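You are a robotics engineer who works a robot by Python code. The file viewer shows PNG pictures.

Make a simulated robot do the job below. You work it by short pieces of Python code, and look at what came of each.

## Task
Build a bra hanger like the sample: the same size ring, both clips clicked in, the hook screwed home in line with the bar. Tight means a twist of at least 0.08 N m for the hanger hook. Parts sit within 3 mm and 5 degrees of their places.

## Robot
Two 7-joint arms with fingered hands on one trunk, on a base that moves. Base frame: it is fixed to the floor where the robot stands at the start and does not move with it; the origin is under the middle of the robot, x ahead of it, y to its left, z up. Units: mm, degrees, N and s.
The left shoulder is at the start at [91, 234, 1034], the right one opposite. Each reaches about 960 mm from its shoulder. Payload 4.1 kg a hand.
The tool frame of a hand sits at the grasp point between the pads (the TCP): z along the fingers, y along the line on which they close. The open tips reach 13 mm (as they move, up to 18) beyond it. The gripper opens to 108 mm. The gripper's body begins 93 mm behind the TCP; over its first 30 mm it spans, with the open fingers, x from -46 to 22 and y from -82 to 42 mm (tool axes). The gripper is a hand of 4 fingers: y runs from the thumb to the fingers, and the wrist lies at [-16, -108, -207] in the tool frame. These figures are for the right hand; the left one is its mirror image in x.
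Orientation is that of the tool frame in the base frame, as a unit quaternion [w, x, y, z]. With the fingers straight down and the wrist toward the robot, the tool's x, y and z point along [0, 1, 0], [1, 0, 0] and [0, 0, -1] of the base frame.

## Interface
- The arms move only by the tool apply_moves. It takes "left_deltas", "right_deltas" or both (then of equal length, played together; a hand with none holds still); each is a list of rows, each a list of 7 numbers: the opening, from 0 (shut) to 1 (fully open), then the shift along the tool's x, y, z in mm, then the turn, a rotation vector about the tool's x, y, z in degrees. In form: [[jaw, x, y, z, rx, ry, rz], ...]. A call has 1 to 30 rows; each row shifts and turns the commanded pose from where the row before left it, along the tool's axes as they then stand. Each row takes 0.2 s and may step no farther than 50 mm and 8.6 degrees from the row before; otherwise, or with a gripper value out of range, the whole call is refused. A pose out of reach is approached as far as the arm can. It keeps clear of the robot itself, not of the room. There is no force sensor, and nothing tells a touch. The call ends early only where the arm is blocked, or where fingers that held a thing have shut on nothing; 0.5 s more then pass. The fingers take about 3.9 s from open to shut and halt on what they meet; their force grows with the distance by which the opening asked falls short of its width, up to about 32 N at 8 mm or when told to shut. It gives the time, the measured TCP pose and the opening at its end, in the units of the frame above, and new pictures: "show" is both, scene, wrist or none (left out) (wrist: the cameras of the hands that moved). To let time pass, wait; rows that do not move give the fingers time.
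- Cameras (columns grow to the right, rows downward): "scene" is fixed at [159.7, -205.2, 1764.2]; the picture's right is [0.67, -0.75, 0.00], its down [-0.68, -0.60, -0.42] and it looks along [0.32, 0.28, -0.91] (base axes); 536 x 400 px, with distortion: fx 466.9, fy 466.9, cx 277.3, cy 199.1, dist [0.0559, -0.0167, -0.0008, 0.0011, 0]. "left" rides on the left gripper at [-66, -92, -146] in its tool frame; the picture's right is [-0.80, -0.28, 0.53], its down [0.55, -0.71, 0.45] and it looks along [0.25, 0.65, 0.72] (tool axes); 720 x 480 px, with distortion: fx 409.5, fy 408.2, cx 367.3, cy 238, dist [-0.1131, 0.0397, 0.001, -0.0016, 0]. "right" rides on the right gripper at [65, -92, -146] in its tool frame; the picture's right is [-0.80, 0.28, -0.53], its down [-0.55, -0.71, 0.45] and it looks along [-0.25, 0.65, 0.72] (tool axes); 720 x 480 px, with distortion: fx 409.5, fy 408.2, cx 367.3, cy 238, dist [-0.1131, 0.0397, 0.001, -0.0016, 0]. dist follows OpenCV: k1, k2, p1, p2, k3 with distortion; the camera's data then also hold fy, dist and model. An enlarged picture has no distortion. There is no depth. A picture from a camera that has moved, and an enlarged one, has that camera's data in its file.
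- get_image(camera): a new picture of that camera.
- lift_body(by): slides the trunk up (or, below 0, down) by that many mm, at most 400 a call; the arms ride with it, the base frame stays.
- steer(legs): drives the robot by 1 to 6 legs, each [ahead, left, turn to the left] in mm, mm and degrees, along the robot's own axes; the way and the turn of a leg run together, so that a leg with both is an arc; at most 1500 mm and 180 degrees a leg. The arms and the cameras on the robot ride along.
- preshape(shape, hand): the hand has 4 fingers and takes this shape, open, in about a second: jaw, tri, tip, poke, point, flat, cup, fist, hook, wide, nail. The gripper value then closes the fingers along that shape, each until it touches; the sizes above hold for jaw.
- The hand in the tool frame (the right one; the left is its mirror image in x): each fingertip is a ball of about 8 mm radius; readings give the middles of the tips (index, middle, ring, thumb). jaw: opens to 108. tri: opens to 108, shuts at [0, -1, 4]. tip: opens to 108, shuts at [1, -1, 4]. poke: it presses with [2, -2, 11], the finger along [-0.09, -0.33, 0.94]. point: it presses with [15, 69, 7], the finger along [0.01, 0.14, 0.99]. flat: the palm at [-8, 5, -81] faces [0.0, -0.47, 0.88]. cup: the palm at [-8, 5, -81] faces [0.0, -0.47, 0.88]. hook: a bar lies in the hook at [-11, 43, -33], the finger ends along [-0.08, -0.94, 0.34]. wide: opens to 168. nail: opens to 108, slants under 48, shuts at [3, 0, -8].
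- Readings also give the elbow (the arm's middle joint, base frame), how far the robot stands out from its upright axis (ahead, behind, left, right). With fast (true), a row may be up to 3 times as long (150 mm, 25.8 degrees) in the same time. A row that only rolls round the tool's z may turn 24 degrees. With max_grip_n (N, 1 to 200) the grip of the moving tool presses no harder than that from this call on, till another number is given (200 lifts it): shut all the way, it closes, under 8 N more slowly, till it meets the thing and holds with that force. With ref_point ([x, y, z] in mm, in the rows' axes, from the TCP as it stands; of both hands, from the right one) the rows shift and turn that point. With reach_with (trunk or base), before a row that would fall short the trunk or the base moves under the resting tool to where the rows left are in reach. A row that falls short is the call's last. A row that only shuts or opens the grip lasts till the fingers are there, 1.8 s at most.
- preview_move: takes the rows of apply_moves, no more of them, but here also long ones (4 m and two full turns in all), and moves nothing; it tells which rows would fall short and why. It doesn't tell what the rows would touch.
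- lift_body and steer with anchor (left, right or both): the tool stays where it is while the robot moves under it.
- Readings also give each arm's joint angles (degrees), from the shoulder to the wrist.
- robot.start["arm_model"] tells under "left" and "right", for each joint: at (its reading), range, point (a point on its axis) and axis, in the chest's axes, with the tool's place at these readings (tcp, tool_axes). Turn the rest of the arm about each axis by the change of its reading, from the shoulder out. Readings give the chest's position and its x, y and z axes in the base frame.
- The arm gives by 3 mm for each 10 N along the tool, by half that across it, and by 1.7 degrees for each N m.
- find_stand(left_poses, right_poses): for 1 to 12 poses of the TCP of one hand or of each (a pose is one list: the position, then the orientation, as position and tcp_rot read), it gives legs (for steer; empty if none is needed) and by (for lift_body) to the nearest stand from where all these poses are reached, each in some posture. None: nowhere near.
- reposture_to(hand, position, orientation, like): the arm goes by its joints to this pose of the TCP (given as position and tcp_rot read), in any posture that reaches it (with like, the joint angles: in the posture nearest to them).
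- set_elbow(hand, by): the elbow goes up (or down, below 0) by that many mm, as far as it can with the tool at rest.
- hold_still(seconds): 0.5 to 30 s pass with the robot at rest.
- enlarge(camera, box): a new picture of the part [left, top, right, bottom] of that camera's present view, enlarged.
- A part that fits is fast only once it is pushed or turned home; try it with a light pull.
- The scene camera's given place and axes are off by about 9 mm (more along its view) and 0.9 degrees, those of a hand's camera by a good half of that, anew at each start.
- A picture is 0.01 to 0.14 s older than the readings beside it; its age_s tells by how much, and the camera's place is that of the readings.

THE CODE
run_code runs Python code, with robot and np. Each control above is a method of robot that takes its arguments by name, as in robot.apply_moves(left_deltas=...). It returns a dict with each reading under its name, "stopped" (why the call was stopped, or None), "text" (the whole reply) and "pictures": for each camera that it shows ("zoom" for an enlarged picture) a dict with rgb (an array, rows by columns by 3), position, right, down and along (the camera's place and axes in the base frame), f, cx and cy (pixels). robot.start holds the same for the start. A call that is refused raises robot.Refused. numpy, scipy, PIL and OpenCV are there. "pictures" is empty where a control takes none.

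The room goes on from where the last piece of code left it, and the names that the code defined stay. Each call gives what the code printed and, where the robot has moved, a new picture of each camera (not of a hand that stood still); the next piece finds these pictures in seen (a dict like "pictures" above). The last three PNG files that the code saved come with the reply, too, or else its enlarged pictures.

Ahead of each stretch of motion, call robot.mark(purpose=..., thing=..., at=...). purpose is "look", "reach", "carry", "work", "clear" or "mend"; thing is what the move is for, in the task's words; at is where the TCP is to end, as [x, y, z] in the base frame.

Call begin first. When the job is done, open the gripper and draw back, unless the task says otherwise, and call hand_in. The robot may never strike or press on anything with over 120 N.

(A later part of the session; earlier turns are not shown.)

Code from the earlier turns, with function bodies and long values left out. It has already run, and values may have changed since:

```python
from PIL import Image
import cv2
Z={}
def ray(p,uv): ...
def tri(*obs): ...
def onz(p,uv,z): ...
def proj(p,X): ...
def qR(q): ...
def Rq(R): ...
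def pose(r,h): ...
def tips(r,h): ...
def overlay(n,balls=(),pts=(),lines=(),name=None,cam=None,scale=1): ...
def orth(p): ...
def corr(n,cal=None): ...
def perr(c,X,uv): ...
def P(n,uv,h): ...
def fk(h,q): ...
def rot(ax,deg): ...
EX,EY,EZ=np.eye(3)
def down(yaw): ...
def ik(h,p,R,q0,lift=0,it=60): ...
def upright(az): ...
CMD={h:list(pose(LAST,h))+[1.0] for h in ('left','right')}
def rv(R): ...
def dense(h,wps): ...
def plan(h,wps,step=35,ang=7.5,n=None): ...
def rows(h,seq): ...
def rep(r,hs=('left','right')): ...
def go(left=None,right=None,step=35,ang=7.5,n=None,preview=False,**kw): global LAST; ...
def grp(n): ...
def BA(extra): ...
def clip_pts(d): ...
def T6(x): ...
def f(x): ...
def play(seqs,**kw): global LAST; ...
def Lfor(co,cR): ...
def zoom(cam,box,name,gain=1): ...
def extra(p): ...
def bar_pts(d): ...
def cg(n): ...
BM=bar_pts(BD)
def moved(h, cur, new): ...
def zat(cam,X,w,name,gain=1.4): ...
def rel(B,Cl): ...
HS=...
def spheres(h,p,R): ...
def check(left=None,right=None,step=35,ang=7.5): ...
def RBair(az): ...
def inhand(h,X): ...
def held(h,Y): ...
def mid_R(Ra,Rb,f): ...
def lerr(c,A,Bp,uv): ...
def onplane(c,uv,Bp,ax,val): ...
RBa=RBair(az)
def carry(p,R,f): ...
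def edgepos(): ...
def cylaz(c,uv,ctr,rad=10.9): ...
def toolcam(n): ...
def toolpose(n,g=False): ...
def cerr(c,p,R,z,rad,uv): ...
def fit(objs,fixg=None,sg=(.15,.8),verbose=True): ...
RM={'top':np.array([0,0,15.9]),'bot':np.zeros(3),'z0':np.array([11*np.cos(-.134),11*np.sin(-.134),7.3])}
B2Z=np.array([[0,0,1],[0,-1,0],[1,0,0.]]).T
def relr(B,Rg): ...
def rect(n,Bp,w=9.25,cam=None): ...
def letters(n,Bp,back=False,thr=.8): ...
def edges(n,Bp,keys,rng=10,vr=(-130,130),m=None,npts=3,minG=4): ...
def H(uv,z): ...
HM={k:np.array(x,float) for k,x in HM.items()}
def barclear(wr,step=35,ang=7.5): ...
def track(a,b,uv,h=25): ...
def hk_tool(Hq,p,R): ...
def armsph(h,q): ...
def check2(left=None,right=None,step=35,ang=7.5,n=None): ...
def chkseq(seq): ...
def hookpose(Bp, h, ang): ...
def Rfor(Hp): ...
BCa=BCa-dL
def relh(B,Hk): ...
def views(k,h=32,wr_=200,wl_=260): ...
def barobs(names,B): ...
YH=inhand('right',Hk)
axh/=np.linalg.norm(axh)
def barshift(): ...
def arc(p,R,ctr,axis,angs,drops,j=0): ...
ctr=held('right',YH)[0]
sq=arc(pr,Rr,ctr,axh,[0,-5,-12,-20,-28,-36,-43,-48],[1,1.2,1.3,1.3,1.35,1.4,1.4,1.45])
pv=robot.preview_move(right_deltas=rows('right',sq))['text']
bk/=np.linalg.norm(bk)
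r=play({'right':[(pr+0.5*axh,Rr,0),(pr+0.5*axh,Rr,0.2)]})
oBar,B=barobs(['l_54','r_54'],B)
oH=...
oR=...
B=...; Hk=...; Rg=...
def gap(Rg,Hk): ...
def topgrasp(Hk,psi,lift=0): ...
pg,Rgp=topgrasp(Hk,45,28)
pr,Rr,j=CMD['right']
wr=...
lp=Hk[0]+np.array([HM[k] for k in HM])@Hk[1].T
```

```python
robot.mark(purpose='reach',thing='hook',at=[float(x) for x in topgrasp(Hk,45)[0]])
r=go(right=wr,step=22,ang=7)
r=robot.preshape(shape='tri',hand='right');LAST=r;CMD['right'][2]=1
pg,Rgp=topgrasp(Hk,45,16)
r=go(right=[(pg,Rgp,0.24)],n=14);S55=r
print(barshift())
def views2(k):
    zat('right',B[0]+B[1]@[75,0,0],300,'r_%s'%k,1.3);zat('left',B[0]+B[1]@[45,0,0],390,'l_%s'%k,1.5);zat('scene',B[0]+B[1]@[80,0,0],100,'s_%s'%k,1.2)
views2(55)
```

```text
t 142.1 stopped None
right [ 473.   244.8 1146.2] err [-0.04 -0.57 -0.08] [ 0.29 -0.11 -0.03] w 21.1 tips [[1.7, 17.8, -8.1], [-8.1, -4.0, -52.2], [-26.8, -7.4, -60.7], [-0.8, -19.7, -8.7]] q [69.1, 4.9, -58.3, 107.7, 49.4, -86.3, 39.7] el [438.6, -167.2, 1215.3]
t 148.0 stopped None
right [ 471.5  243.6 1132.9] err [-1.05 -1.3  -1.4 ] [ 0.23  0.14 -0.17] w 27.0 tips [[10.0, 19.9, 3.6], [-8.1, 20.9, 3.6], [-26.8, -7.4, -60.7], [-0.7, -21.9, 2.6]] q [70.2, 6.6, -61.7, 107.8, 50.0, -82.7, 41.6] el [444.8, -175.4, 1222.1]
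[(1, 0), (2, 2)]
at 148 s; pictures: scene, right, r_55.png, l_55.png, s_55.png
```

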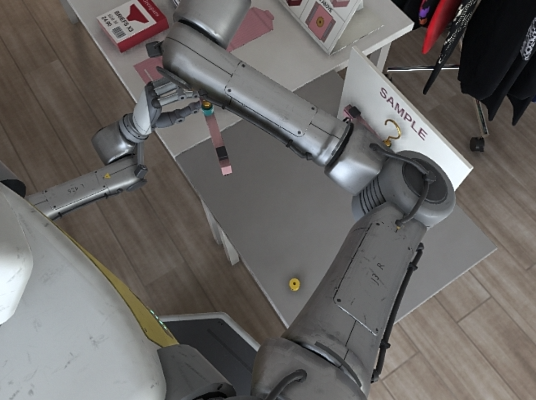

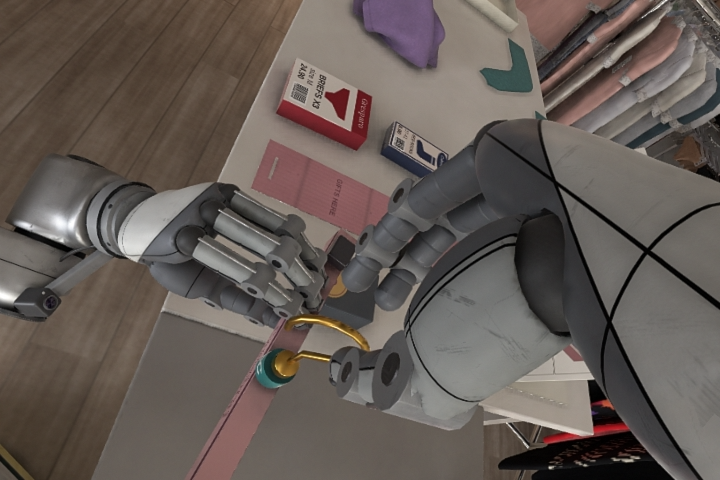

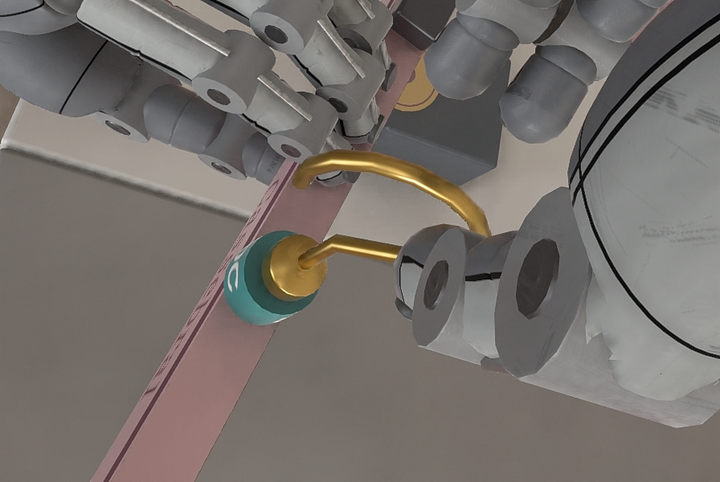

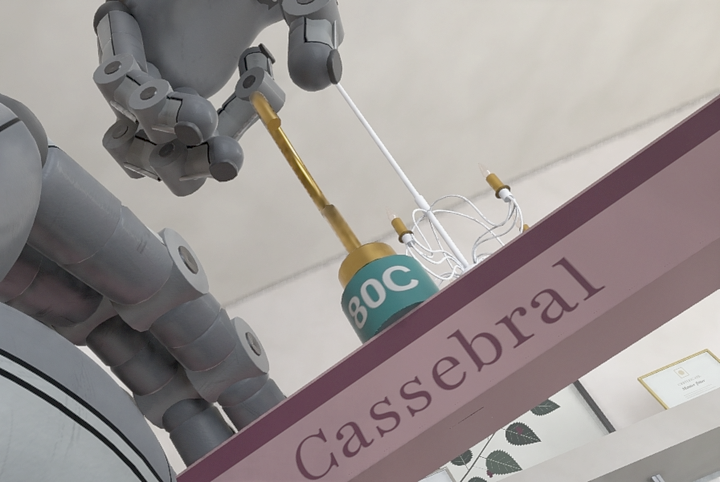

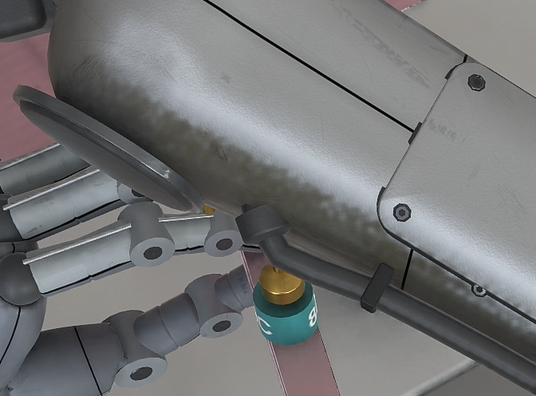

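```python
CH=['cone','elb','k1','k2','k3','k4','k5','k6','k7','k8','k9','k10','end']
def gold(n):
    hsv=cv2.cvtColor(cv2.GaussianBlur(Z[n]['rgb'],(0,0),.7),cv2.COLOR_RGB2HSV).astype(int)
    m=((hsv[...,0]>=12)&(hsv[...,0]<=30)&(hsv[...,1]>95)).astype(np.uint8)
    return cv2.morphologyEx(m,cv2.MORPH_CLOSE,np.ones((5,5),np.uint8)).astype(np.float32)
def wire(n,Hp,rng=5):
    c=cg(n);m=gold(n);out={}
    for a,b in zip(CH[:-1],CH[1:]):
        L=np.linalg.norm(HM[b]-HM[a]);pts=[]
        for f in ((.3,.7) if L>12 else (.5,)):
            X=Hp[0]+np.array([HM[a]+(HM[b]-HM[a])*g for g in (f,f+.1)])@Hp[1].T;q=proj(c,X);s_=c['f']/((X[0]-c['position'])@c['along'])
            d=q[1]-q[0]
            if np.linalg.norm(d)<.35*.1*L*s_: continue
            d/=np.linalg.norm(d);nn=np.array([-d[1],d[0]]);s=np.arange(-(rng+3)*s_,(rng+3)*s_,.25);Lq=(q[0]+s[:,None]*nn).astype(np.float32)
            pr_=cv2.remap(m,Lq[None,:,0],Lq[None,:,1],cv2.INTER_LINEAR)[0]>.5;e=np.diff(np.r_[0,pr_,0].astype(int));runs=[(s[i],s[j-1]) for i,j in zip(np.where(e==1)[0],np.where(e==-1)[0]) if i>0 and j<len(s)]
            runs=[(x+y)/2 for x,y in runs if 3.1*s_<y-x<5.2*s_]
            if runs: pts.append(tuple(q[0]+min(runs,key=abs)*nn))
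        if pts: out[(a,b)]=pts
    return out
def drawhook(n,Hp,name=None):
    X=Hp[0]+np.array([HM[k] for k in ['c0']+CH])@Hp[1].T;overlay(n,lines=list(zip(X[:-1],X[1:])),cam=cg(n),name=name)
def hookfit(k,B,H0,extraH={},sig=[1,1,1,1,1,15],show=True):
    ns=['l_%s'%k,'r_%s'%k];oBar,B1=barobs(ns,B);D=B1[1]@B[1].T;H1=(B1[0]+D@(H0[0]-B[0]),D@H0[1]);Hq=H1
    for it,rg in enumerate((5,2.5,1.5)):
        oH=[(n,{**wire(n,Hq,rg),**extraH.get(n,{})}) for n in ns+['s_%s'%k]]
        B1,Hq=fit([(BM,None,B1,oBar,[2,2,2,1,.5,1]),(HM,None,H1,oH,sig)],verbose=it==2)
    print([len(o[1]) for o in oBar],[len(o[1]) for o in oH]);print('bar vs level',RBa.T@(B1[0]-BCa),rv(RBa.T@B1[1]));relh(B1,Hq)
    p,R=toolpose(ns[1],True);print('loop top in tool',R.T@(Hq[0]+Hq[1]@[0,0,101.2]-p),'axis',R.T@Hq[1][:,2],'open side',R.T@Hq[1][:,0],'tool-cmd',p-CMD['right'][0])
    if show: drawhook(ns[1],Hq,'ov_r');drawhook(ns[0],Hq,'ov_l')
    return B1,Hq
B,Hk=hookfit(55,B,Hk,{'r_55':{'elb':(334,242)}})
p,R=toolpose('r_55',True)
for a,b in (((457,68),(192,122)),((534,107),(221,158)),((424,258),(313,66))):
    X=tri((cg('r_55'),a),(cg('l_55'),b));print(R.T@(X[0]-p),X[1])
```

```text
resid r_55 elb [0.49 0.09]
  groups {'l[328.1 299.9 911.8]': array([ 0.08, -0.08, -0.03, -0.64,  0.04, -0.09]), 'r[ 377.7  196.8 1284.8]': array([-0.08,  0.  , -0.03,  0.61,  0.5 , -0.57])}
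[8, 6] [7, 10, 0]
bar vs level [ 2.3   0.04 -1.72] [0.36 0.25 3.03]
hook tip (up,left,front) [-5.89  0.2   0.91] lean left,front [ 0.1  -1.62] open side angle 96.1
loop top in tool [-0.98  1.57 20.73] axis [-0.02  0.   -1.  ] open side [ 1.   -0.04 -0.02] tool-cmd [-0.11 -2.36 -1.39]
[10.01 21.72  6.55] [1.43, 1.43]
[-9.02 22.21  4.73] [0.71, 0.71]
[  1.63 -19.55   6.7 ] [0.43, 0.43]
at 148 s; pictures: ov_r.png, ov_l.png
```

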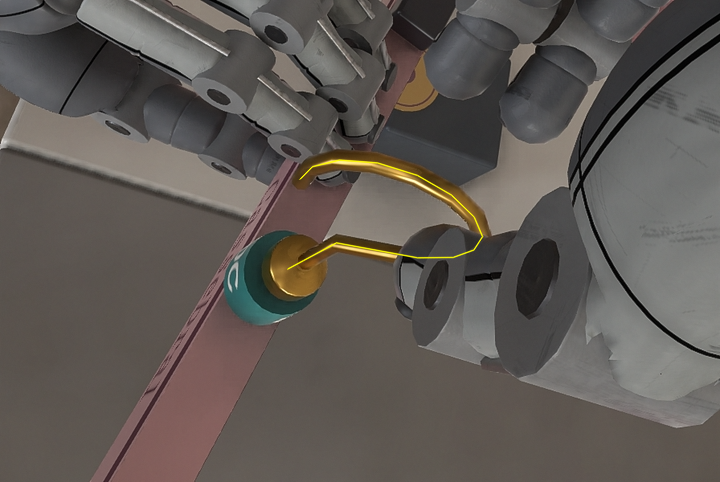

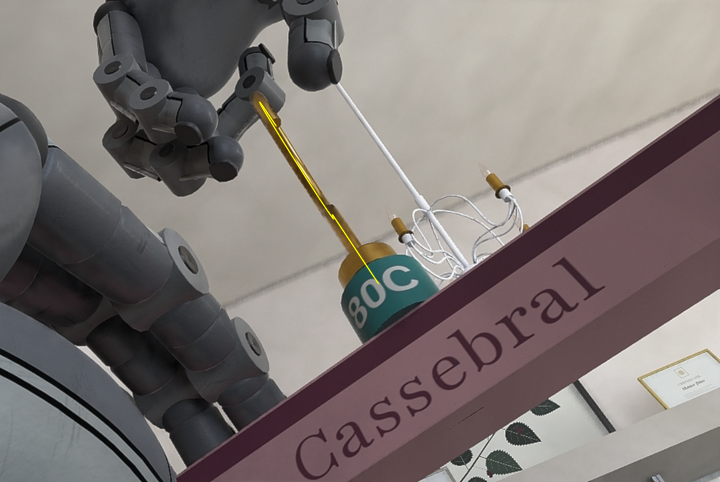

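```python
pr,Rr,j=CMD['right'];pn=pr+Rr@[-1.2,1.2,16.8];Rn=Rr@rot(EZ,-1.8)
r=play({'right':[(pr+(pn-pr)*f,Rn,0.2) for f in (.25,.6,.88,1)]+[(pn,Rn,0),(pn,Rn,0)]},max_grip_n=10);S56=r
print(barshift());views2(56)
```

```text
t 151.6 stopped None
right [ 472.9  244.2 1116.7] err [-0.58 -0.57 -0.74] [ 0.06  0.02 -0.08] w 0.0 tips [[8.9, 6.1, 4.6], [-10.0, 7.4, 3.1], [-26.8, -4.3, -70.9], [1.2, -9.2, 3.2]] q [68.9, 6.7, -62.9, 106.8, 49.7, -80.6, 39.0] el [443.2, -176.4, 1216.6]
[(1, -1), (0, 0)]
at 152 s; pictures: scene, right, left, r_56.png, l_56.png, s_56.png
```

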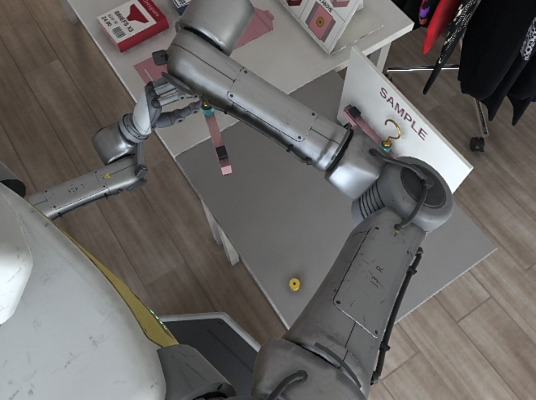

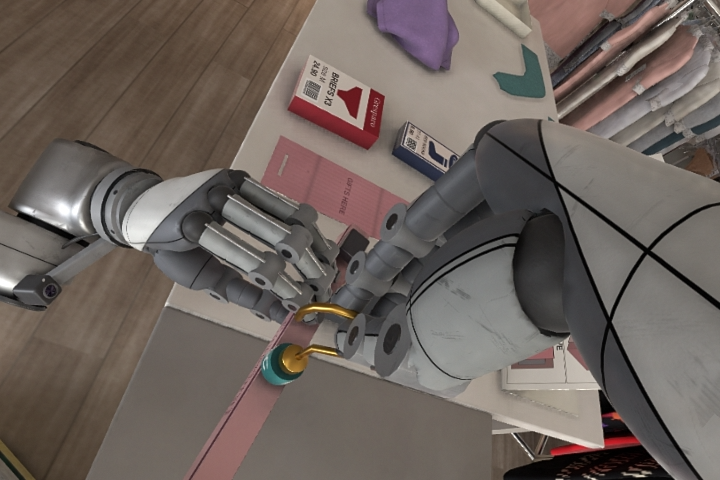

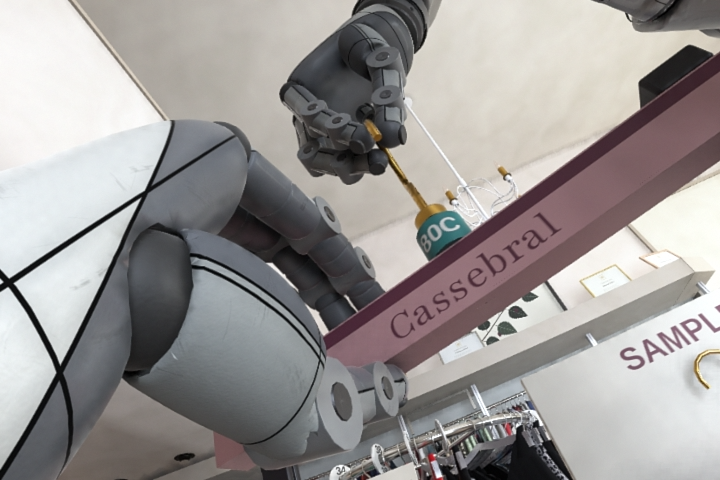

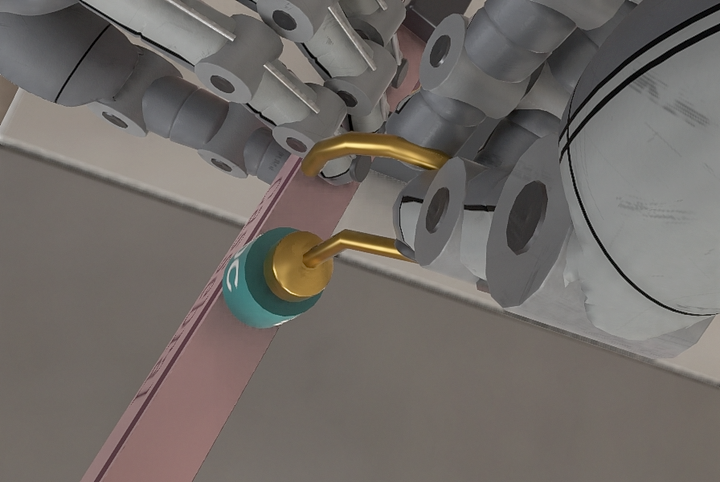

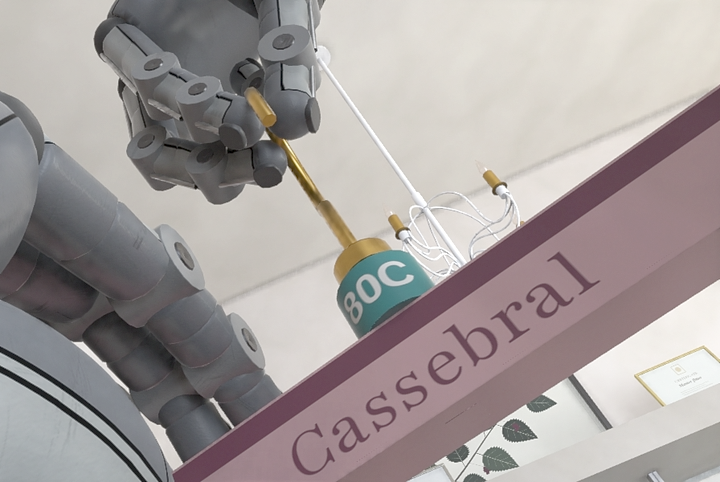

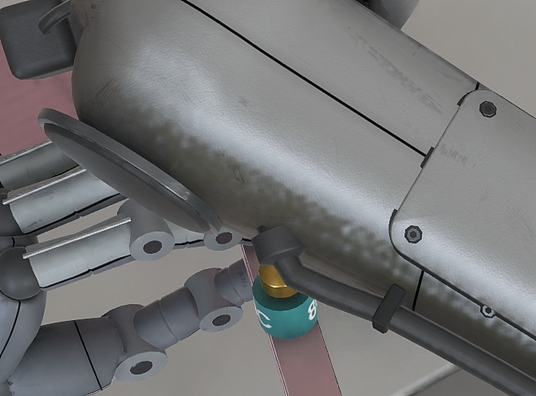

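```python
GB=[380,185,500,265];zoom('left',GB,'l_g0',1.5)
def stroke(total,drop,rate=8):
    pr,Rr,_=CMD['right'];n=int(np.ceil(abs(total)/rate))+2
    w=np.minimum(1,np.minimum(np.arange(1,n+1),np.arange(n,0,-1))/3.);f=np.cumsum(w)/w.sum()
    return arc(pr,Rr,pr+Rr@[0,-0.7,0],-Rr[:,2],-total*f,drop*f)
sq=stroke(90,0.4)
chkseq({'left':[tuple(CMD['left'])]*len(sq),'right':sq})
pv=robot.preview_move(right_deltas=rows('right',sq))['text'];print(pv);assert 'every row' in pv
robot.mark(purpose='work',thing='hook',at=[float(x) for x in sq[-1][0]])
r=play({'right':sq});S57=r
print(barshift());views2(57);zoom('left',GB,'l_g1',1.5)
Image.fromarray(np.vstack([Z['l_g0']['rgb'],Z['l_g1']['rgb']])).save('gcmp.png')
```

```text
hands / hand-bar / arm-bar / joint margin / board / table
[[ 58  58  59  60  62  63  65  66  68  69  67  65  64  63]
 [ 71  71  71  71  71  71  71  71  71  71  71  71  71  71]
 [209 208 206 204 204 206 208 212 217 223 229 235 240 242]
 [ 31  31  31  31  30  27  25  24  23  22  22  22  20  20]
 [221 227 235 246 260 269 268 268 269 271 272 274 275 276]
 [324 323 323 323 323 323 323 323 324 324 324 324 324 324]]
[114.  -3. -94.  93.  85. -90. 142.]
every row is in reach
right fingertips at the last pose, as now bent (base frame): [[482.0, 248.0, 1112.0], [475.0, 231.0, 1114.0], [461.0, 223.0, 1189.0], [465.0, 247.0, 1114.0]]
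t 154.9 stopped None
right [ 473.8  242.1 1116.6] err [-0.   -1.73 -0.46] [-0.01 -0.11 -0.28] w 0.0 tips [[11.0, 5.2, 3.0], [-9.7, 7.1, 4.1], [-26.8, -4.3, -70.9], [1.2, -9.2, 3.2]] q [98.0, -3.9, -82.3, 93.8, 69.4, -108.4, 138.9] el [432.2, -57.3, 1370.3]
[(-1, -3), (-3, -5)]
at 155 s; pictures: scene, right, s_57.png, l_g1.png, gcmp.png
```

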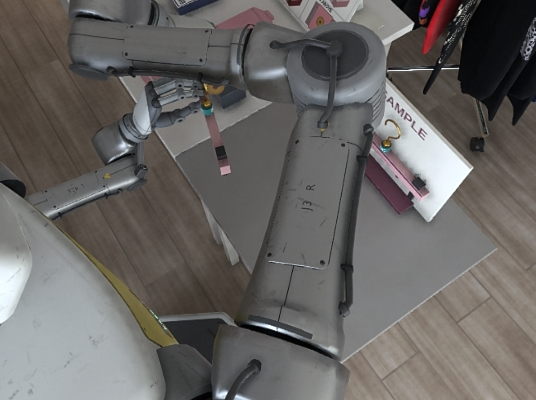

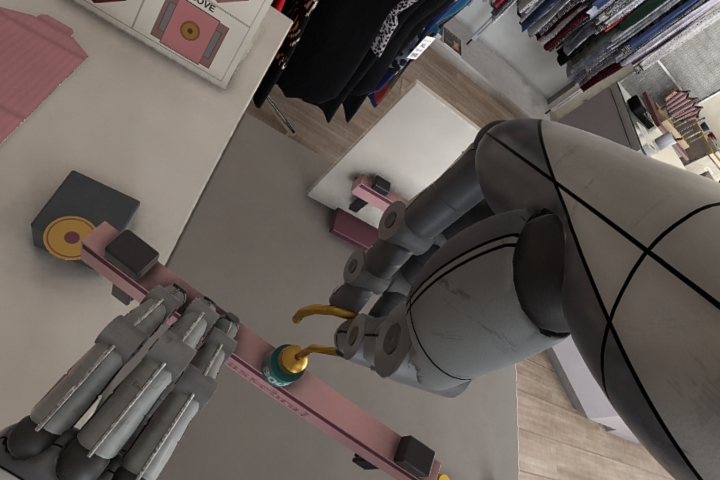

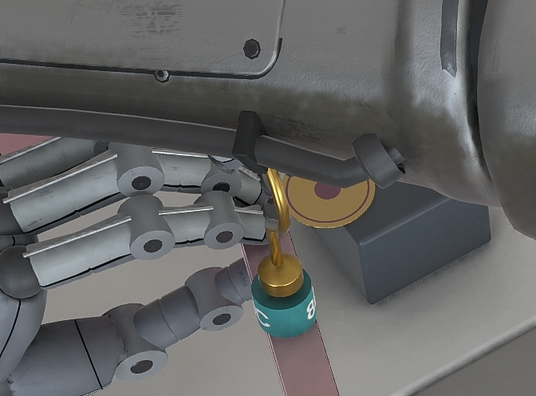

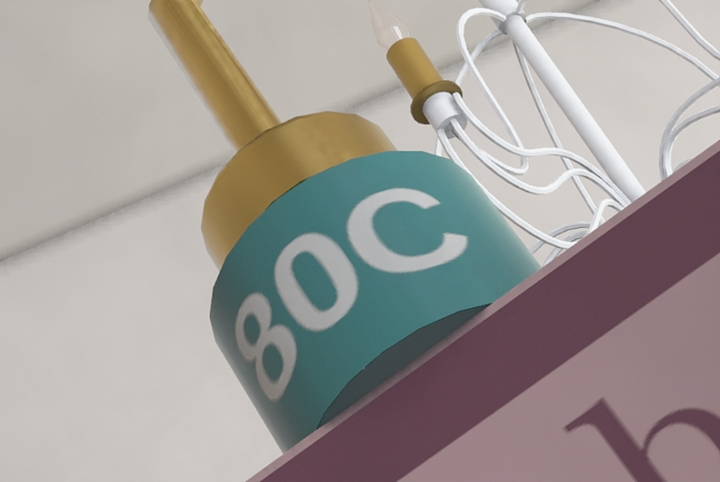

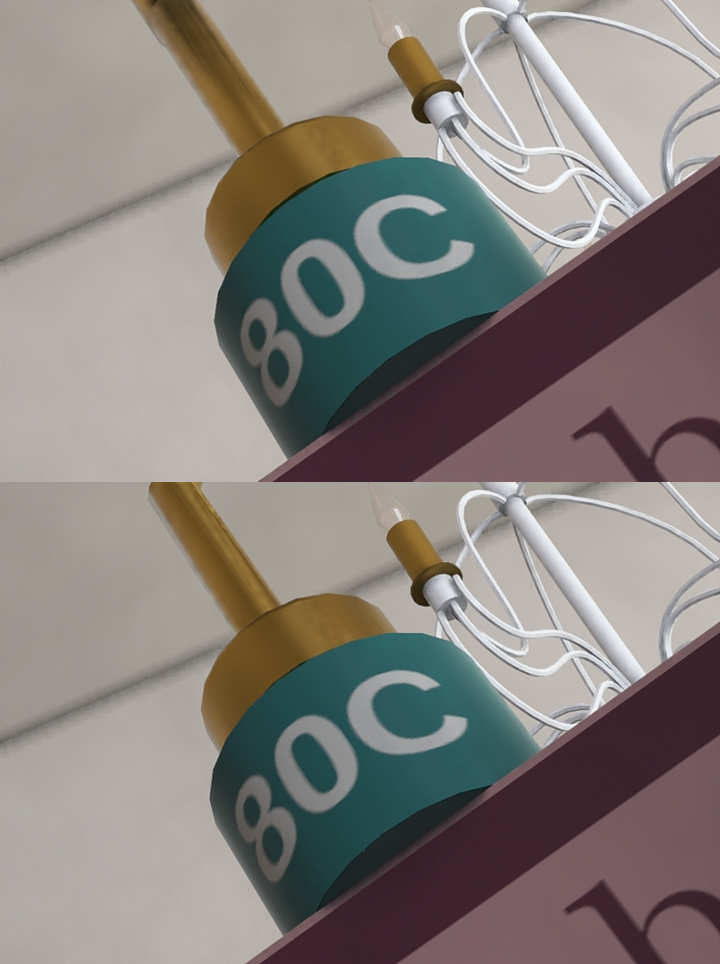

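```python
def collar(n):
    im=cv2.GaussianBlur(Z[n]['rgb'].astype(np.float32),(0,0),1);ch=(im[...,0]-im[...,2])/(im.sum(2)+10)
    c=cg(n);q=proj(c,B[0]+np.array([[28.8,0,11],[29.8,0,11]])@B[1].T);d=q[1]-q[0];k=np.linalg.norm(d);d/=k;nn=np.array([-d[1],d[0]]);out=[]
    for t in np.arange(-60,61,3):
        s=np.arange(-30,125,.25);L=(q[0]+t*nn+s[:,None]*d).astype(np.float32);pr_=cv2.remap(ch,L[None,:,0],L[None,:,1],cv2.INTER_LINEAR)[0]
        i=np.argmax(pr_>0.03);hi=np.median(pr_[i+20:i+60]);j=i+40+np.argmax(pr_[i+40:]<hi/2)
        if 60<j-i<330: out.append((j-i)/4)
    return float(np.median(out))/k,len(out)
print(collar('l_g0'),collar('l_g1'))
H0=(Hk[0],Hk[1]@rot(EZ,-88))
B,Hk=hookfit(57,B,H0)
print(S57['text'].split('joints allow')[1][:60])
```

```text
(np.float64(5.685731451657967), 25) (np.float64(5.426265321879514), 24)
  groups {'l[327.9 300.7 914.6]': array([-0.01,  0.01, -0.05,  0.54,  0.38, -1.16]), 'r[ 422.4  346.3 1261.1]': array([-0.03, -0.04,  0.02,  0.22, -0.26, -1.02])}
[9, 8] [10, 6, 2]
bar vs level [ 4.22 -0.65 -0.27] [-0.36  0.18  3.51]
hook tip (up,left,front) [-5.27  0.7   0.48] lean left,front [-0.62 -0.9 ] open side angle 10.8
loop top in tool [ 1.37 -0.79  2.59] axis [-0.  0. -1.] open side [ 1.   -0.08 -0.01] tool-cmd [-2.67 -1.78  0.25]
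 a turn about the tool's z of: [10.0, -200.0]
trunk travel l
at 155 s; pictures: ov_r.png, ov_l.png
```

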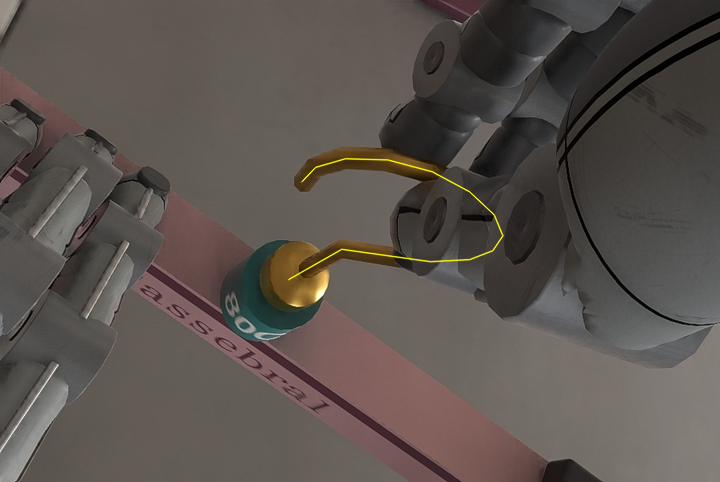

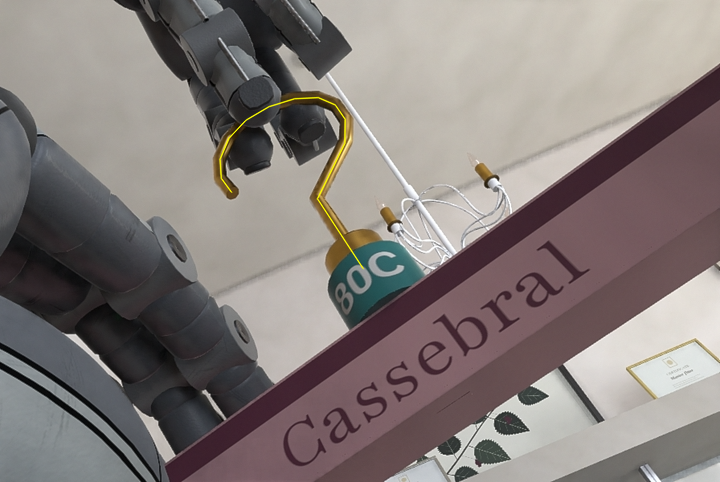

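```python
def rewind(deg):
    pr,Rr,_=CMD['right'];up=-Rr[:,2]
    sq=[(pr,Rr,0.2),(pr+5*up,Rr@rot(EZ,-3),0.2),(pr+12*up,Rr@rot(EZ,-9),0.2),(pr+16*up,Rr@rot(EZ,-17),0.2)]
    w=np.array([14,19,21,21,21,21,20,17,11,5.]);a=17+np.cumsum(w)/w.sum()*(deg-17)
    sq+=[(pr+16*up,Rr@rot(EZ,-x),0.2) for x in a]
    return sq
_rows=rows
def rows(h,seq): return [[0.0 if abs(x)<1e-6 else x for x in rw] for rw in _rows(h,seq)]
sq=rewind(185)
chkseq({'left':[tuple(CMD['left'])]*len(sq),'right':sq})
pv=robot.preview_move(right_deltas=rows('right',sq))['text'];print(pv);assert 'every row' in pv
r=play({'right':sq});S58=r
print(barshift());views2(58);zoom('left',GB,'l_g2',1.5);print(collar('l_g2'))
B,Hk=hookfit(58,B,Hk)
```

```text
hands / hand-bar / arm-bar / joint margin / board / table
[[ 63  68  75  80  81  78  74  72  71  72  72  74  76  77]
 [ 71  76  83  87  87  87  87  87  87  87  87  87  87  87]
 [242 244 245 242 231 221 215 218 238 266 268 268 268 268]
 [ 14  20  23  25  29  34  34  36  41  39  33  27  23  21]
 [276 277 277 277 274 274 280 291 303 292 285 283 282 282]
 [324 329 336 340 339 339 339 339 340 340 341 341 342 342]]
[ 91.  -2. -63.  62. 120. -92. -77.]
every row is in reach
right fingertips at the last pose, as now bent (base frame): [[465.0, 235.0, 1130.0], [470.0, 255.0, 1129.0], [489.0, 270.0, 1203.0], [482.0, 239.0, 1130.0]]
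t 159.5 stopped None
right [ 472.8  244.6 1133.8] err [-1.65  0.15  0.77] [ 0.39  0.29 -0.08] w 19.8 tips [[8.8, 19.6, 5.3], [-10.2, 18.3, 4.1], [-27.9, -6.8, -60.4], [-1.4, -19.3, 4.1]] q [91.9, -0.7, -65.5, 62.7, 121.9, -89.9, -77.7] el [448.1, -87.6, 1353.9]
[(-2, -3), (-3, -2)]
(np.float64(5.439066536150028), 25)
  groups {'l[328.  300.5 914.1]': array([-0.02,  0.22,  0.15, -0.58,  0.01, -1.07]), 'r[ 544.3  156.3 1280.2]': array([-0.04, -0.32,  0.08,  0.38, -0.37, -0.67])}
[9, 8] [12, 8, 5]
bar vs level [ 3.39 -0.16  0.12] [-0.    2.21  3.08]
hook tip (up,left,front) [-4.96  0.68 -0.  ] lean left,front [-0.73  0.65] open side angle 10.8
loop top in tool [ 1.32  1.23 19.83] axis [ 0.02 -0.01 -1.  ] open side [-1.   -0.01 -0.02] tool-cmd [-0.33 -0.41  0.85]
at 159 s; pictures: scene, right, left, l_g2.png, ov_r.png, ov_l.png
```

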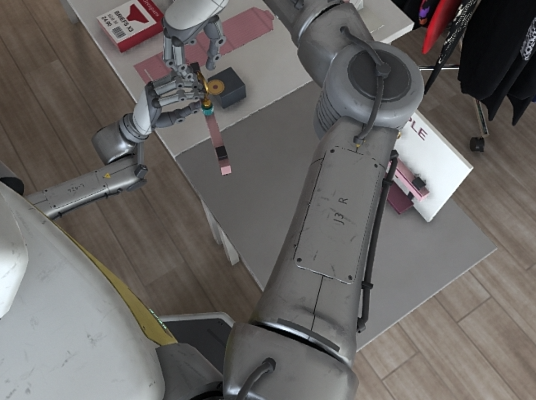

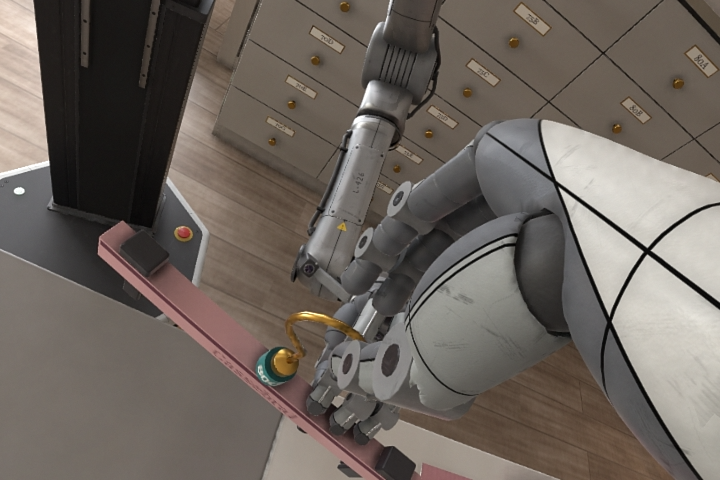

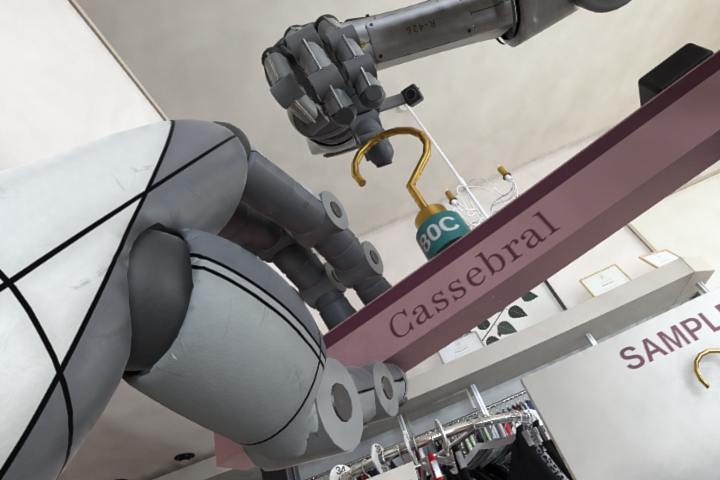

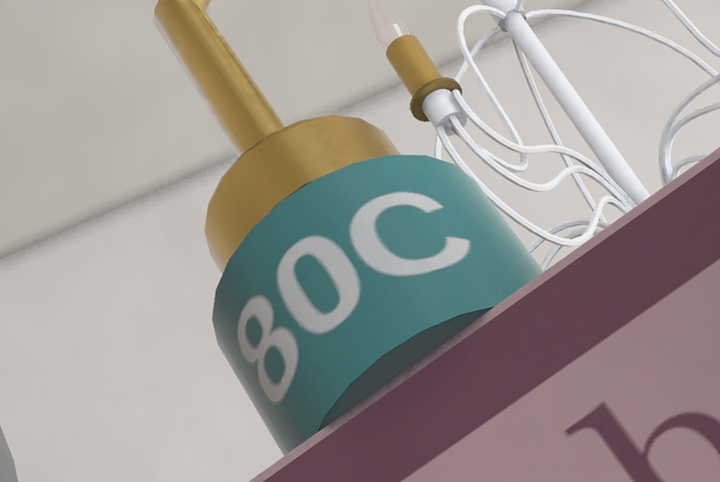

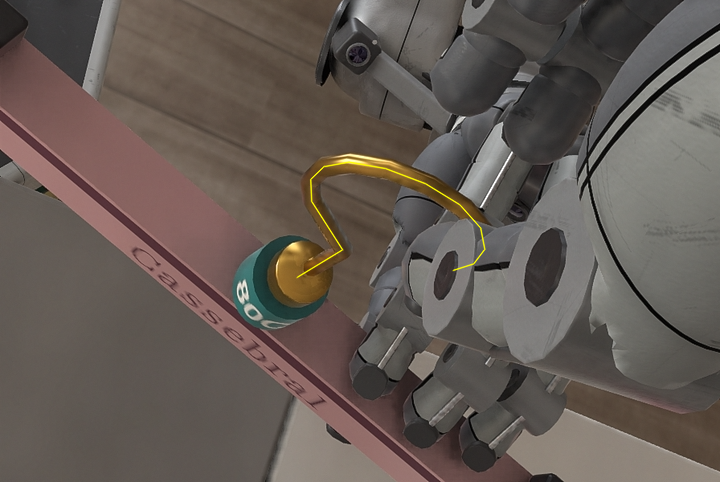

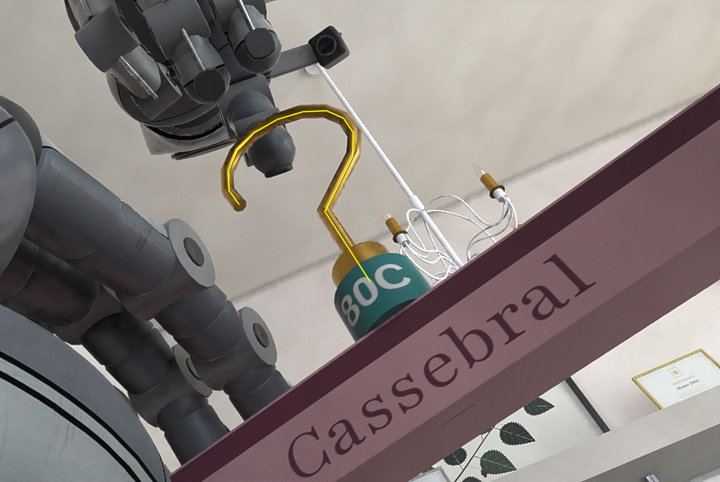

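```python
print(S58['left_fingertips'])
def regrip(k,Hk,n=10):
    p,R=toolpose('r_%s'%k,True);d=R.T@(Hk[0]+Hk[1]@[0,0,101.2]-p)-[0.4,-0.1,3.5];o=R.T@Hk[1][:,0];a=np.degrees(np.arctan(o[1]/o[0]));print('regrip',d,round(a,1))
    assert np.abs(d[:2]).max()<6 and abs(d[2]-16)<4 and abs(a)<16
    pr,Rr,j=CMD['right'];pn=pr+Rr@d;Rn=Rr@rot(EZ,a)
    return play({'right':[(pr+Rr@(d*[g,g,f]),Rr@rot(EZ,a*g),0.18) for f,g in ((.2,.5),(.55,.9),(.86,1),(1,1))]+[(pn,Rn,0)]},max_grip_n=n)
def turn(total,drop):
    sq=stroke(total,drop,8.4)
    pv=robot.preview_move(right_deltas=rows('right',sq))['text'];assert 'every row' in pv,pv
    return play({'right':sq})
r=regrip(58,Hk);print(barshift())
r=turn(175,0.5);S59=r
print(barshift(),r['left_fingertips']);views2(59);zoom('left',GB,'l_g3',1.5);print(collar('l_g3'))
B,Hk=hookfit(59,B,(Hk[0]-0.5*Hk[1][:,2],Hk[1]@rot(EZ,-170)))
```

```text
[[-10.5, 17.0, 4.1], [11.3, 16.2, 3.8], [28.6, 16.0, 0.0], [0.5, -20.2, 3.5]]
regrip [ 0.92  1.33 16.33] 0.6
t 162.2 stopped None
right [ 471.9  242.3 1116.5] err [-0.33 -1.11 -0.31] [-0.03  0.13  0.12] w 0.0 tips [[9.1, 6.2, 5.3], [-9.5, 7.4, 2.5], [-26.6, -6.6, -64.0], [0.8, -7.5, 3.7]] q [90.4, -0.9, -66.4, 63.5, 120.6, -88.7, -77.3] el [445.5, -86.8, 1342.8]
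[(-2, -3), (-3, -3)]
t 167.3 stopped None
right [ 472.9  242.4 1115.4] err [-0.64 -0.55 -0.87] [0.44 0.04 0.11] w 0.6 tips [[9.0, 7.0, 4.1], [-9.8, 7.5, 4.2], [-27.1, -4.6, -70.7], [0.8, -7.5, 3.7]] q [101.9, -0.6, -87.4, 98.5, 69.3, -98.5, 134.4] el [439.0, -71.4, 1402.7]
[(-1, -6), (1, -6)] [[-10.8, 16.9, 3.9], [10.4, 17.0, 3.7], [28.3, 16.1, -0.4], [0.6, -18.4, 2.3]]
(np.float64(4.954802832775623), 24)
  resid r_59 ('Lfb', 'Rfb') [0.98 0.98 1.  ]
  groups {'l[328.1 300.6 914.5]': array([ 0.08, -0.09,  0.03, -0.1 ,  0.9 , -0.91]), 'r[ 407.6  335.5 1260.7]': array([-0.12, -0.04, -0.02,  0.59, -0.44, -1.25])}
[9, 8] [10, 6, 3]
bar vs level [ 3.93 -0.19  0.09] [-1.2   0.77  2.1 ]
hook tip (up,left,front) [-5.91 -0.06  0.15] lean left,front [ 0.58 -1.  ] open side angle -160.6
loop top in tool [-0.11 -0.19  2.01] axis [-0.01  0.01 -1.  ] open side [-1.    0.04  0.01] tool-cmd [-1.73 -0.74 -0.48]
at 167 s; pictures: scene, right, l_g3.png, ov_r.png, ov_l.png
```

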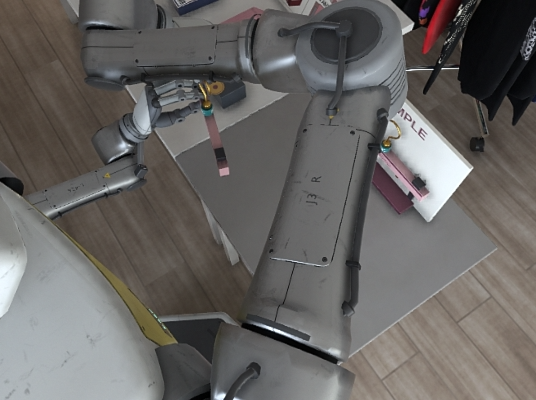

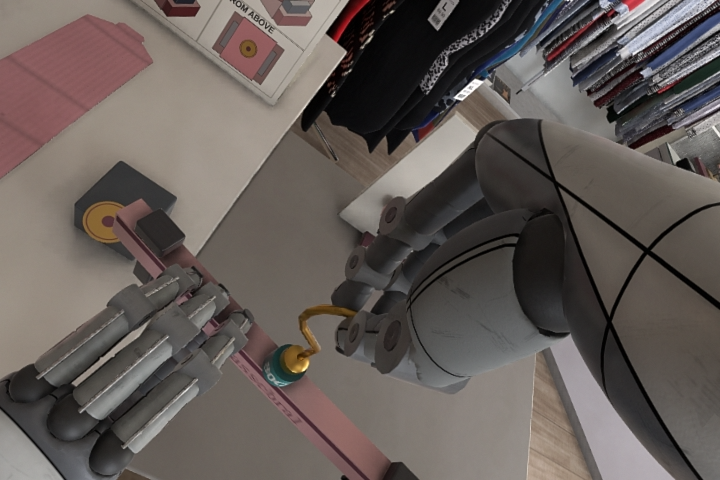

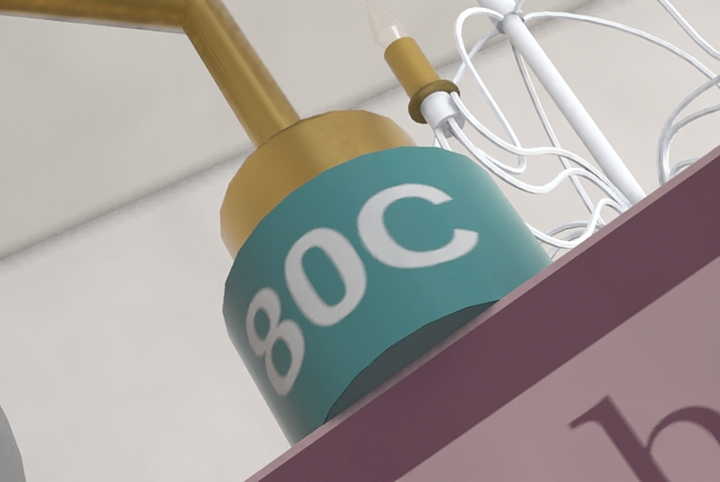

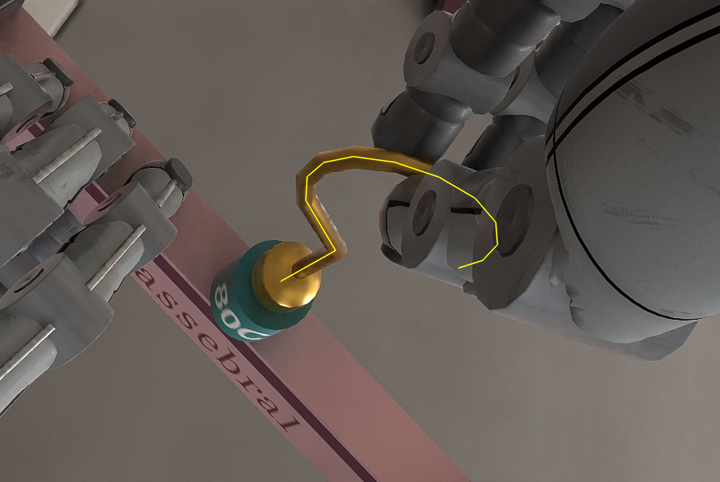

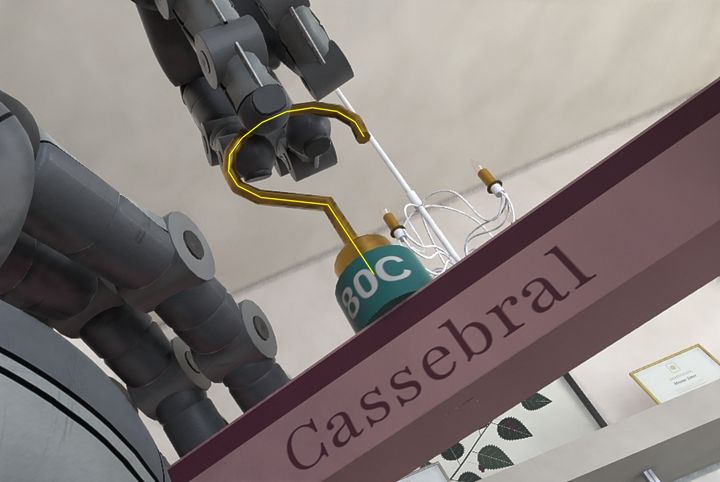

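```python
import inspect
robot.mark(purpose='work',thing='hook',at=[float(x) for x in CMD['right'][0]])
sq=rewind(184);r=play({'right':sq})
views2(60);zoom('left',GB,'l_g4',1.5);B,Hk=hookfit(60,B,Hk);print(collar('l_g4'))
Rr=CMD['right'][1];print('psi',np.degrees(np.arctan2(Rr[1,1],Rr[0,1])))
```

```text
t 171.8 stopped None
right [ 473.2  243.1 1134.2] err [-0.99 -0.48  1.95] [ 0.01 -0.16 -0.12] w 22.9 tips [[9.0, 17.8, 4.4], [-9.9, 18.7, 3.7], [-27.4, -7.3, -59.9], [-1.1, -19.3, 2.9]] q [96.1, -3.1, -69.8, 56.8, 127.3, -93.3, -88.0] el [437.8, -66.3, 1373.6]
  groups {'l[328.  300.5 914.2]': array([-0.11,  0.12,  0.1 , -0.55,  0.34, -0.84]), 'r[ 556.5  166.7 1279.9]': array([-0.08, -0.35,  0.04,  0.12, -0.41, -0.92])}
[9, 8] [12, 8, 6]
bar vs level [ 2.43 -0.23  0.01] [-0.65  2.63  1.85]
hook tip (up,left,front) [-5.42 -0.47  0.32] lean left,front [0.98 0.75] open side angle -161.3
loop top in tool [ 0.89  1.98 21.01] axis [ 0.02 -0.02 -1.  ] open side [1.   0.03 0.01] tool-cmd [ 0.43 -0.42  1.4 ]
(np.float64(5.2868353022631736), 24)
psi 168.46886584132838
at 172 s; pictures: scene, right, l_g4.png, ov_r.png, ov_l.png
```

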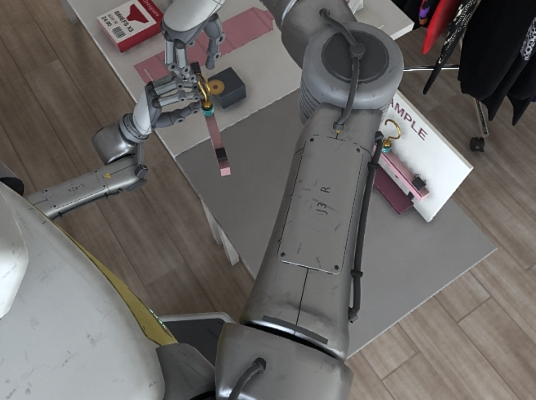

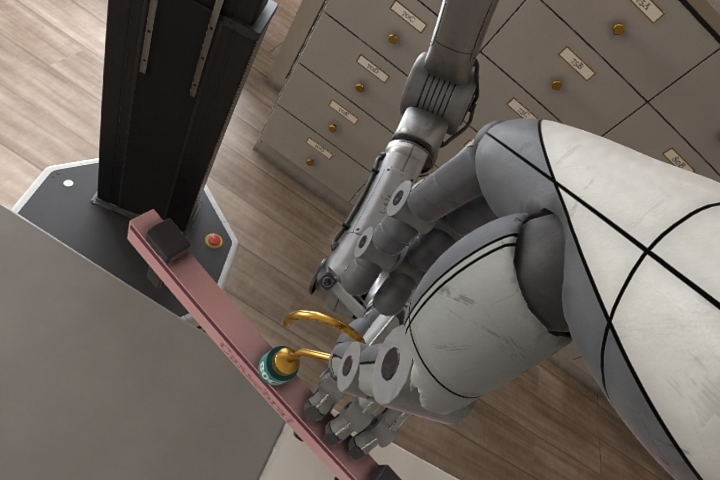

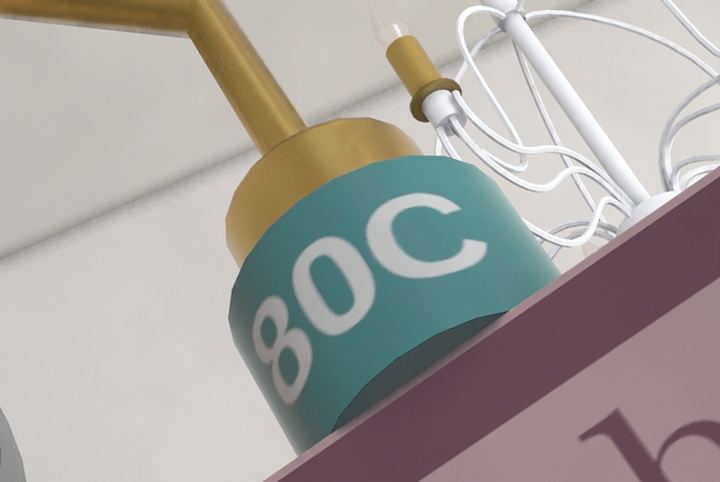

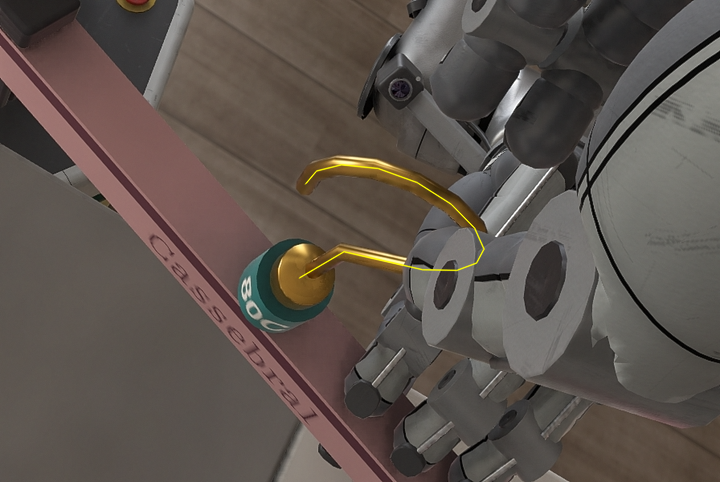

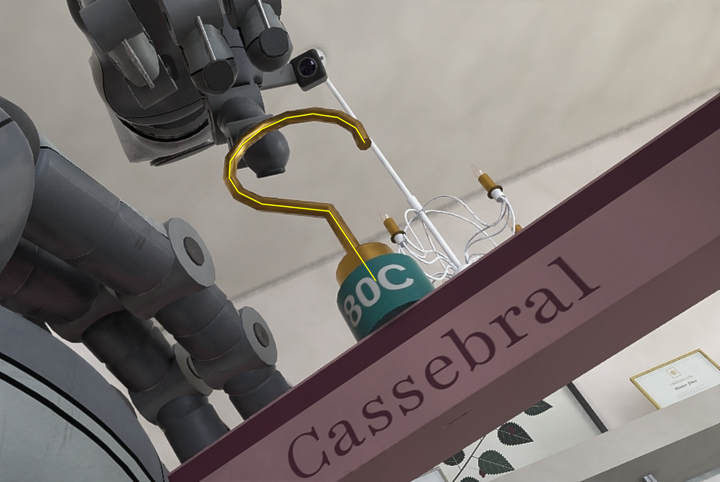

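```python
def psi():
    Rr=CMD['right'][1];return float(np.degrees(np.arctan2(Rr[1,1],Rr[0,1])))
regrip(60,Hk);print(psi())
turn(184,0.5);print(psi())
views2(61);zoom('left',GB,'l_g5',1.5);B,Hk=hookfit(61,B,(Hk[0]-0.5*Hk[1][:,2],Hk[1]@rot(EZ,-180)));print(collar('l_g5'))
```

```text
regrip [ 0.49  2.08 17.51] 1.5
t 174.6 stopped None
right [ 469.7  241.8 1115.3] err [-1.64 -1.03  0.44] [0.01 0.29 0.15] w 2.3 tips [[9.3, 5.6, 4.4], [-8.2, 5.1, 3.6], [-27.6, -6.7, -64.9], [0.1, -11.4, 1.6]] q [96.4, -2.7, -74.5, 57.5, 130.3, -89.5, -88.9] el [439.4, -67.7, 1372.1]
166.95972052826988
t 180.2 stopped None
right [ 472.   242.2 1114.2] err [-0.67 -0.25 -0.12] [-0.09 -0.35  0.08] w 1.4 tips [[10.1, 4.8, 3.6], [-8.2, 5.1, 3.6], [-27.4, -4.2, -70.9], [0.1, -11.4, 1.6]] q [110.3, -0.9, -93.3, 98.1, 76.8, -90.3, 138.2] el [420.9, -51.8, 1451.4]
-17.037333164029842
  resid r_61 ('stLb', 'stRb') [1.96 1.81 1.67]
  resid r_61 ('Lfb', 'Rfb') [1.   0.89 0.79]
  resid r_61 ('Lbt', 'Rbt') [-0.35 -0.49 -0.71]
  resid l_61 ('k1', 'k2') [-0.49]
  resid s_61 ('k5', 'k6') [0.46]
  resid s_61 ('k6', 'k7') [-0.89]
  groups {'l[328.2 300.  913.1]': array([ 0.04, -0.06, -0.05, -0.41, -0.12, -0.86]), 'r[ 407.9  338.2 1260. ]': array([-0.07, -0.02, -0.02,  0.17, -0.07, -1.05])}
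[9, 8] [11, 6, 4]
bar vs level [ 2.79 -0.59  0.35] [-0.99  0.68  2.53]
hook tip (up,left,front) [-6.23  0.59  1.  ] lean left,front [-0.38 -0.37] open side angle 17.9
loop top in tool [-0.12 -1.37  3.22] axis [-0.02  0.   -1.  ] open side [ 1.   -0.04 -0.02] tool-cmd [-2.08  0.2   1.24]
(np.float64(4.992586022679783), 25)
at 180 s; pictures: scene, right, left, l_g5.png, ov_r.png, ov_l.png
```

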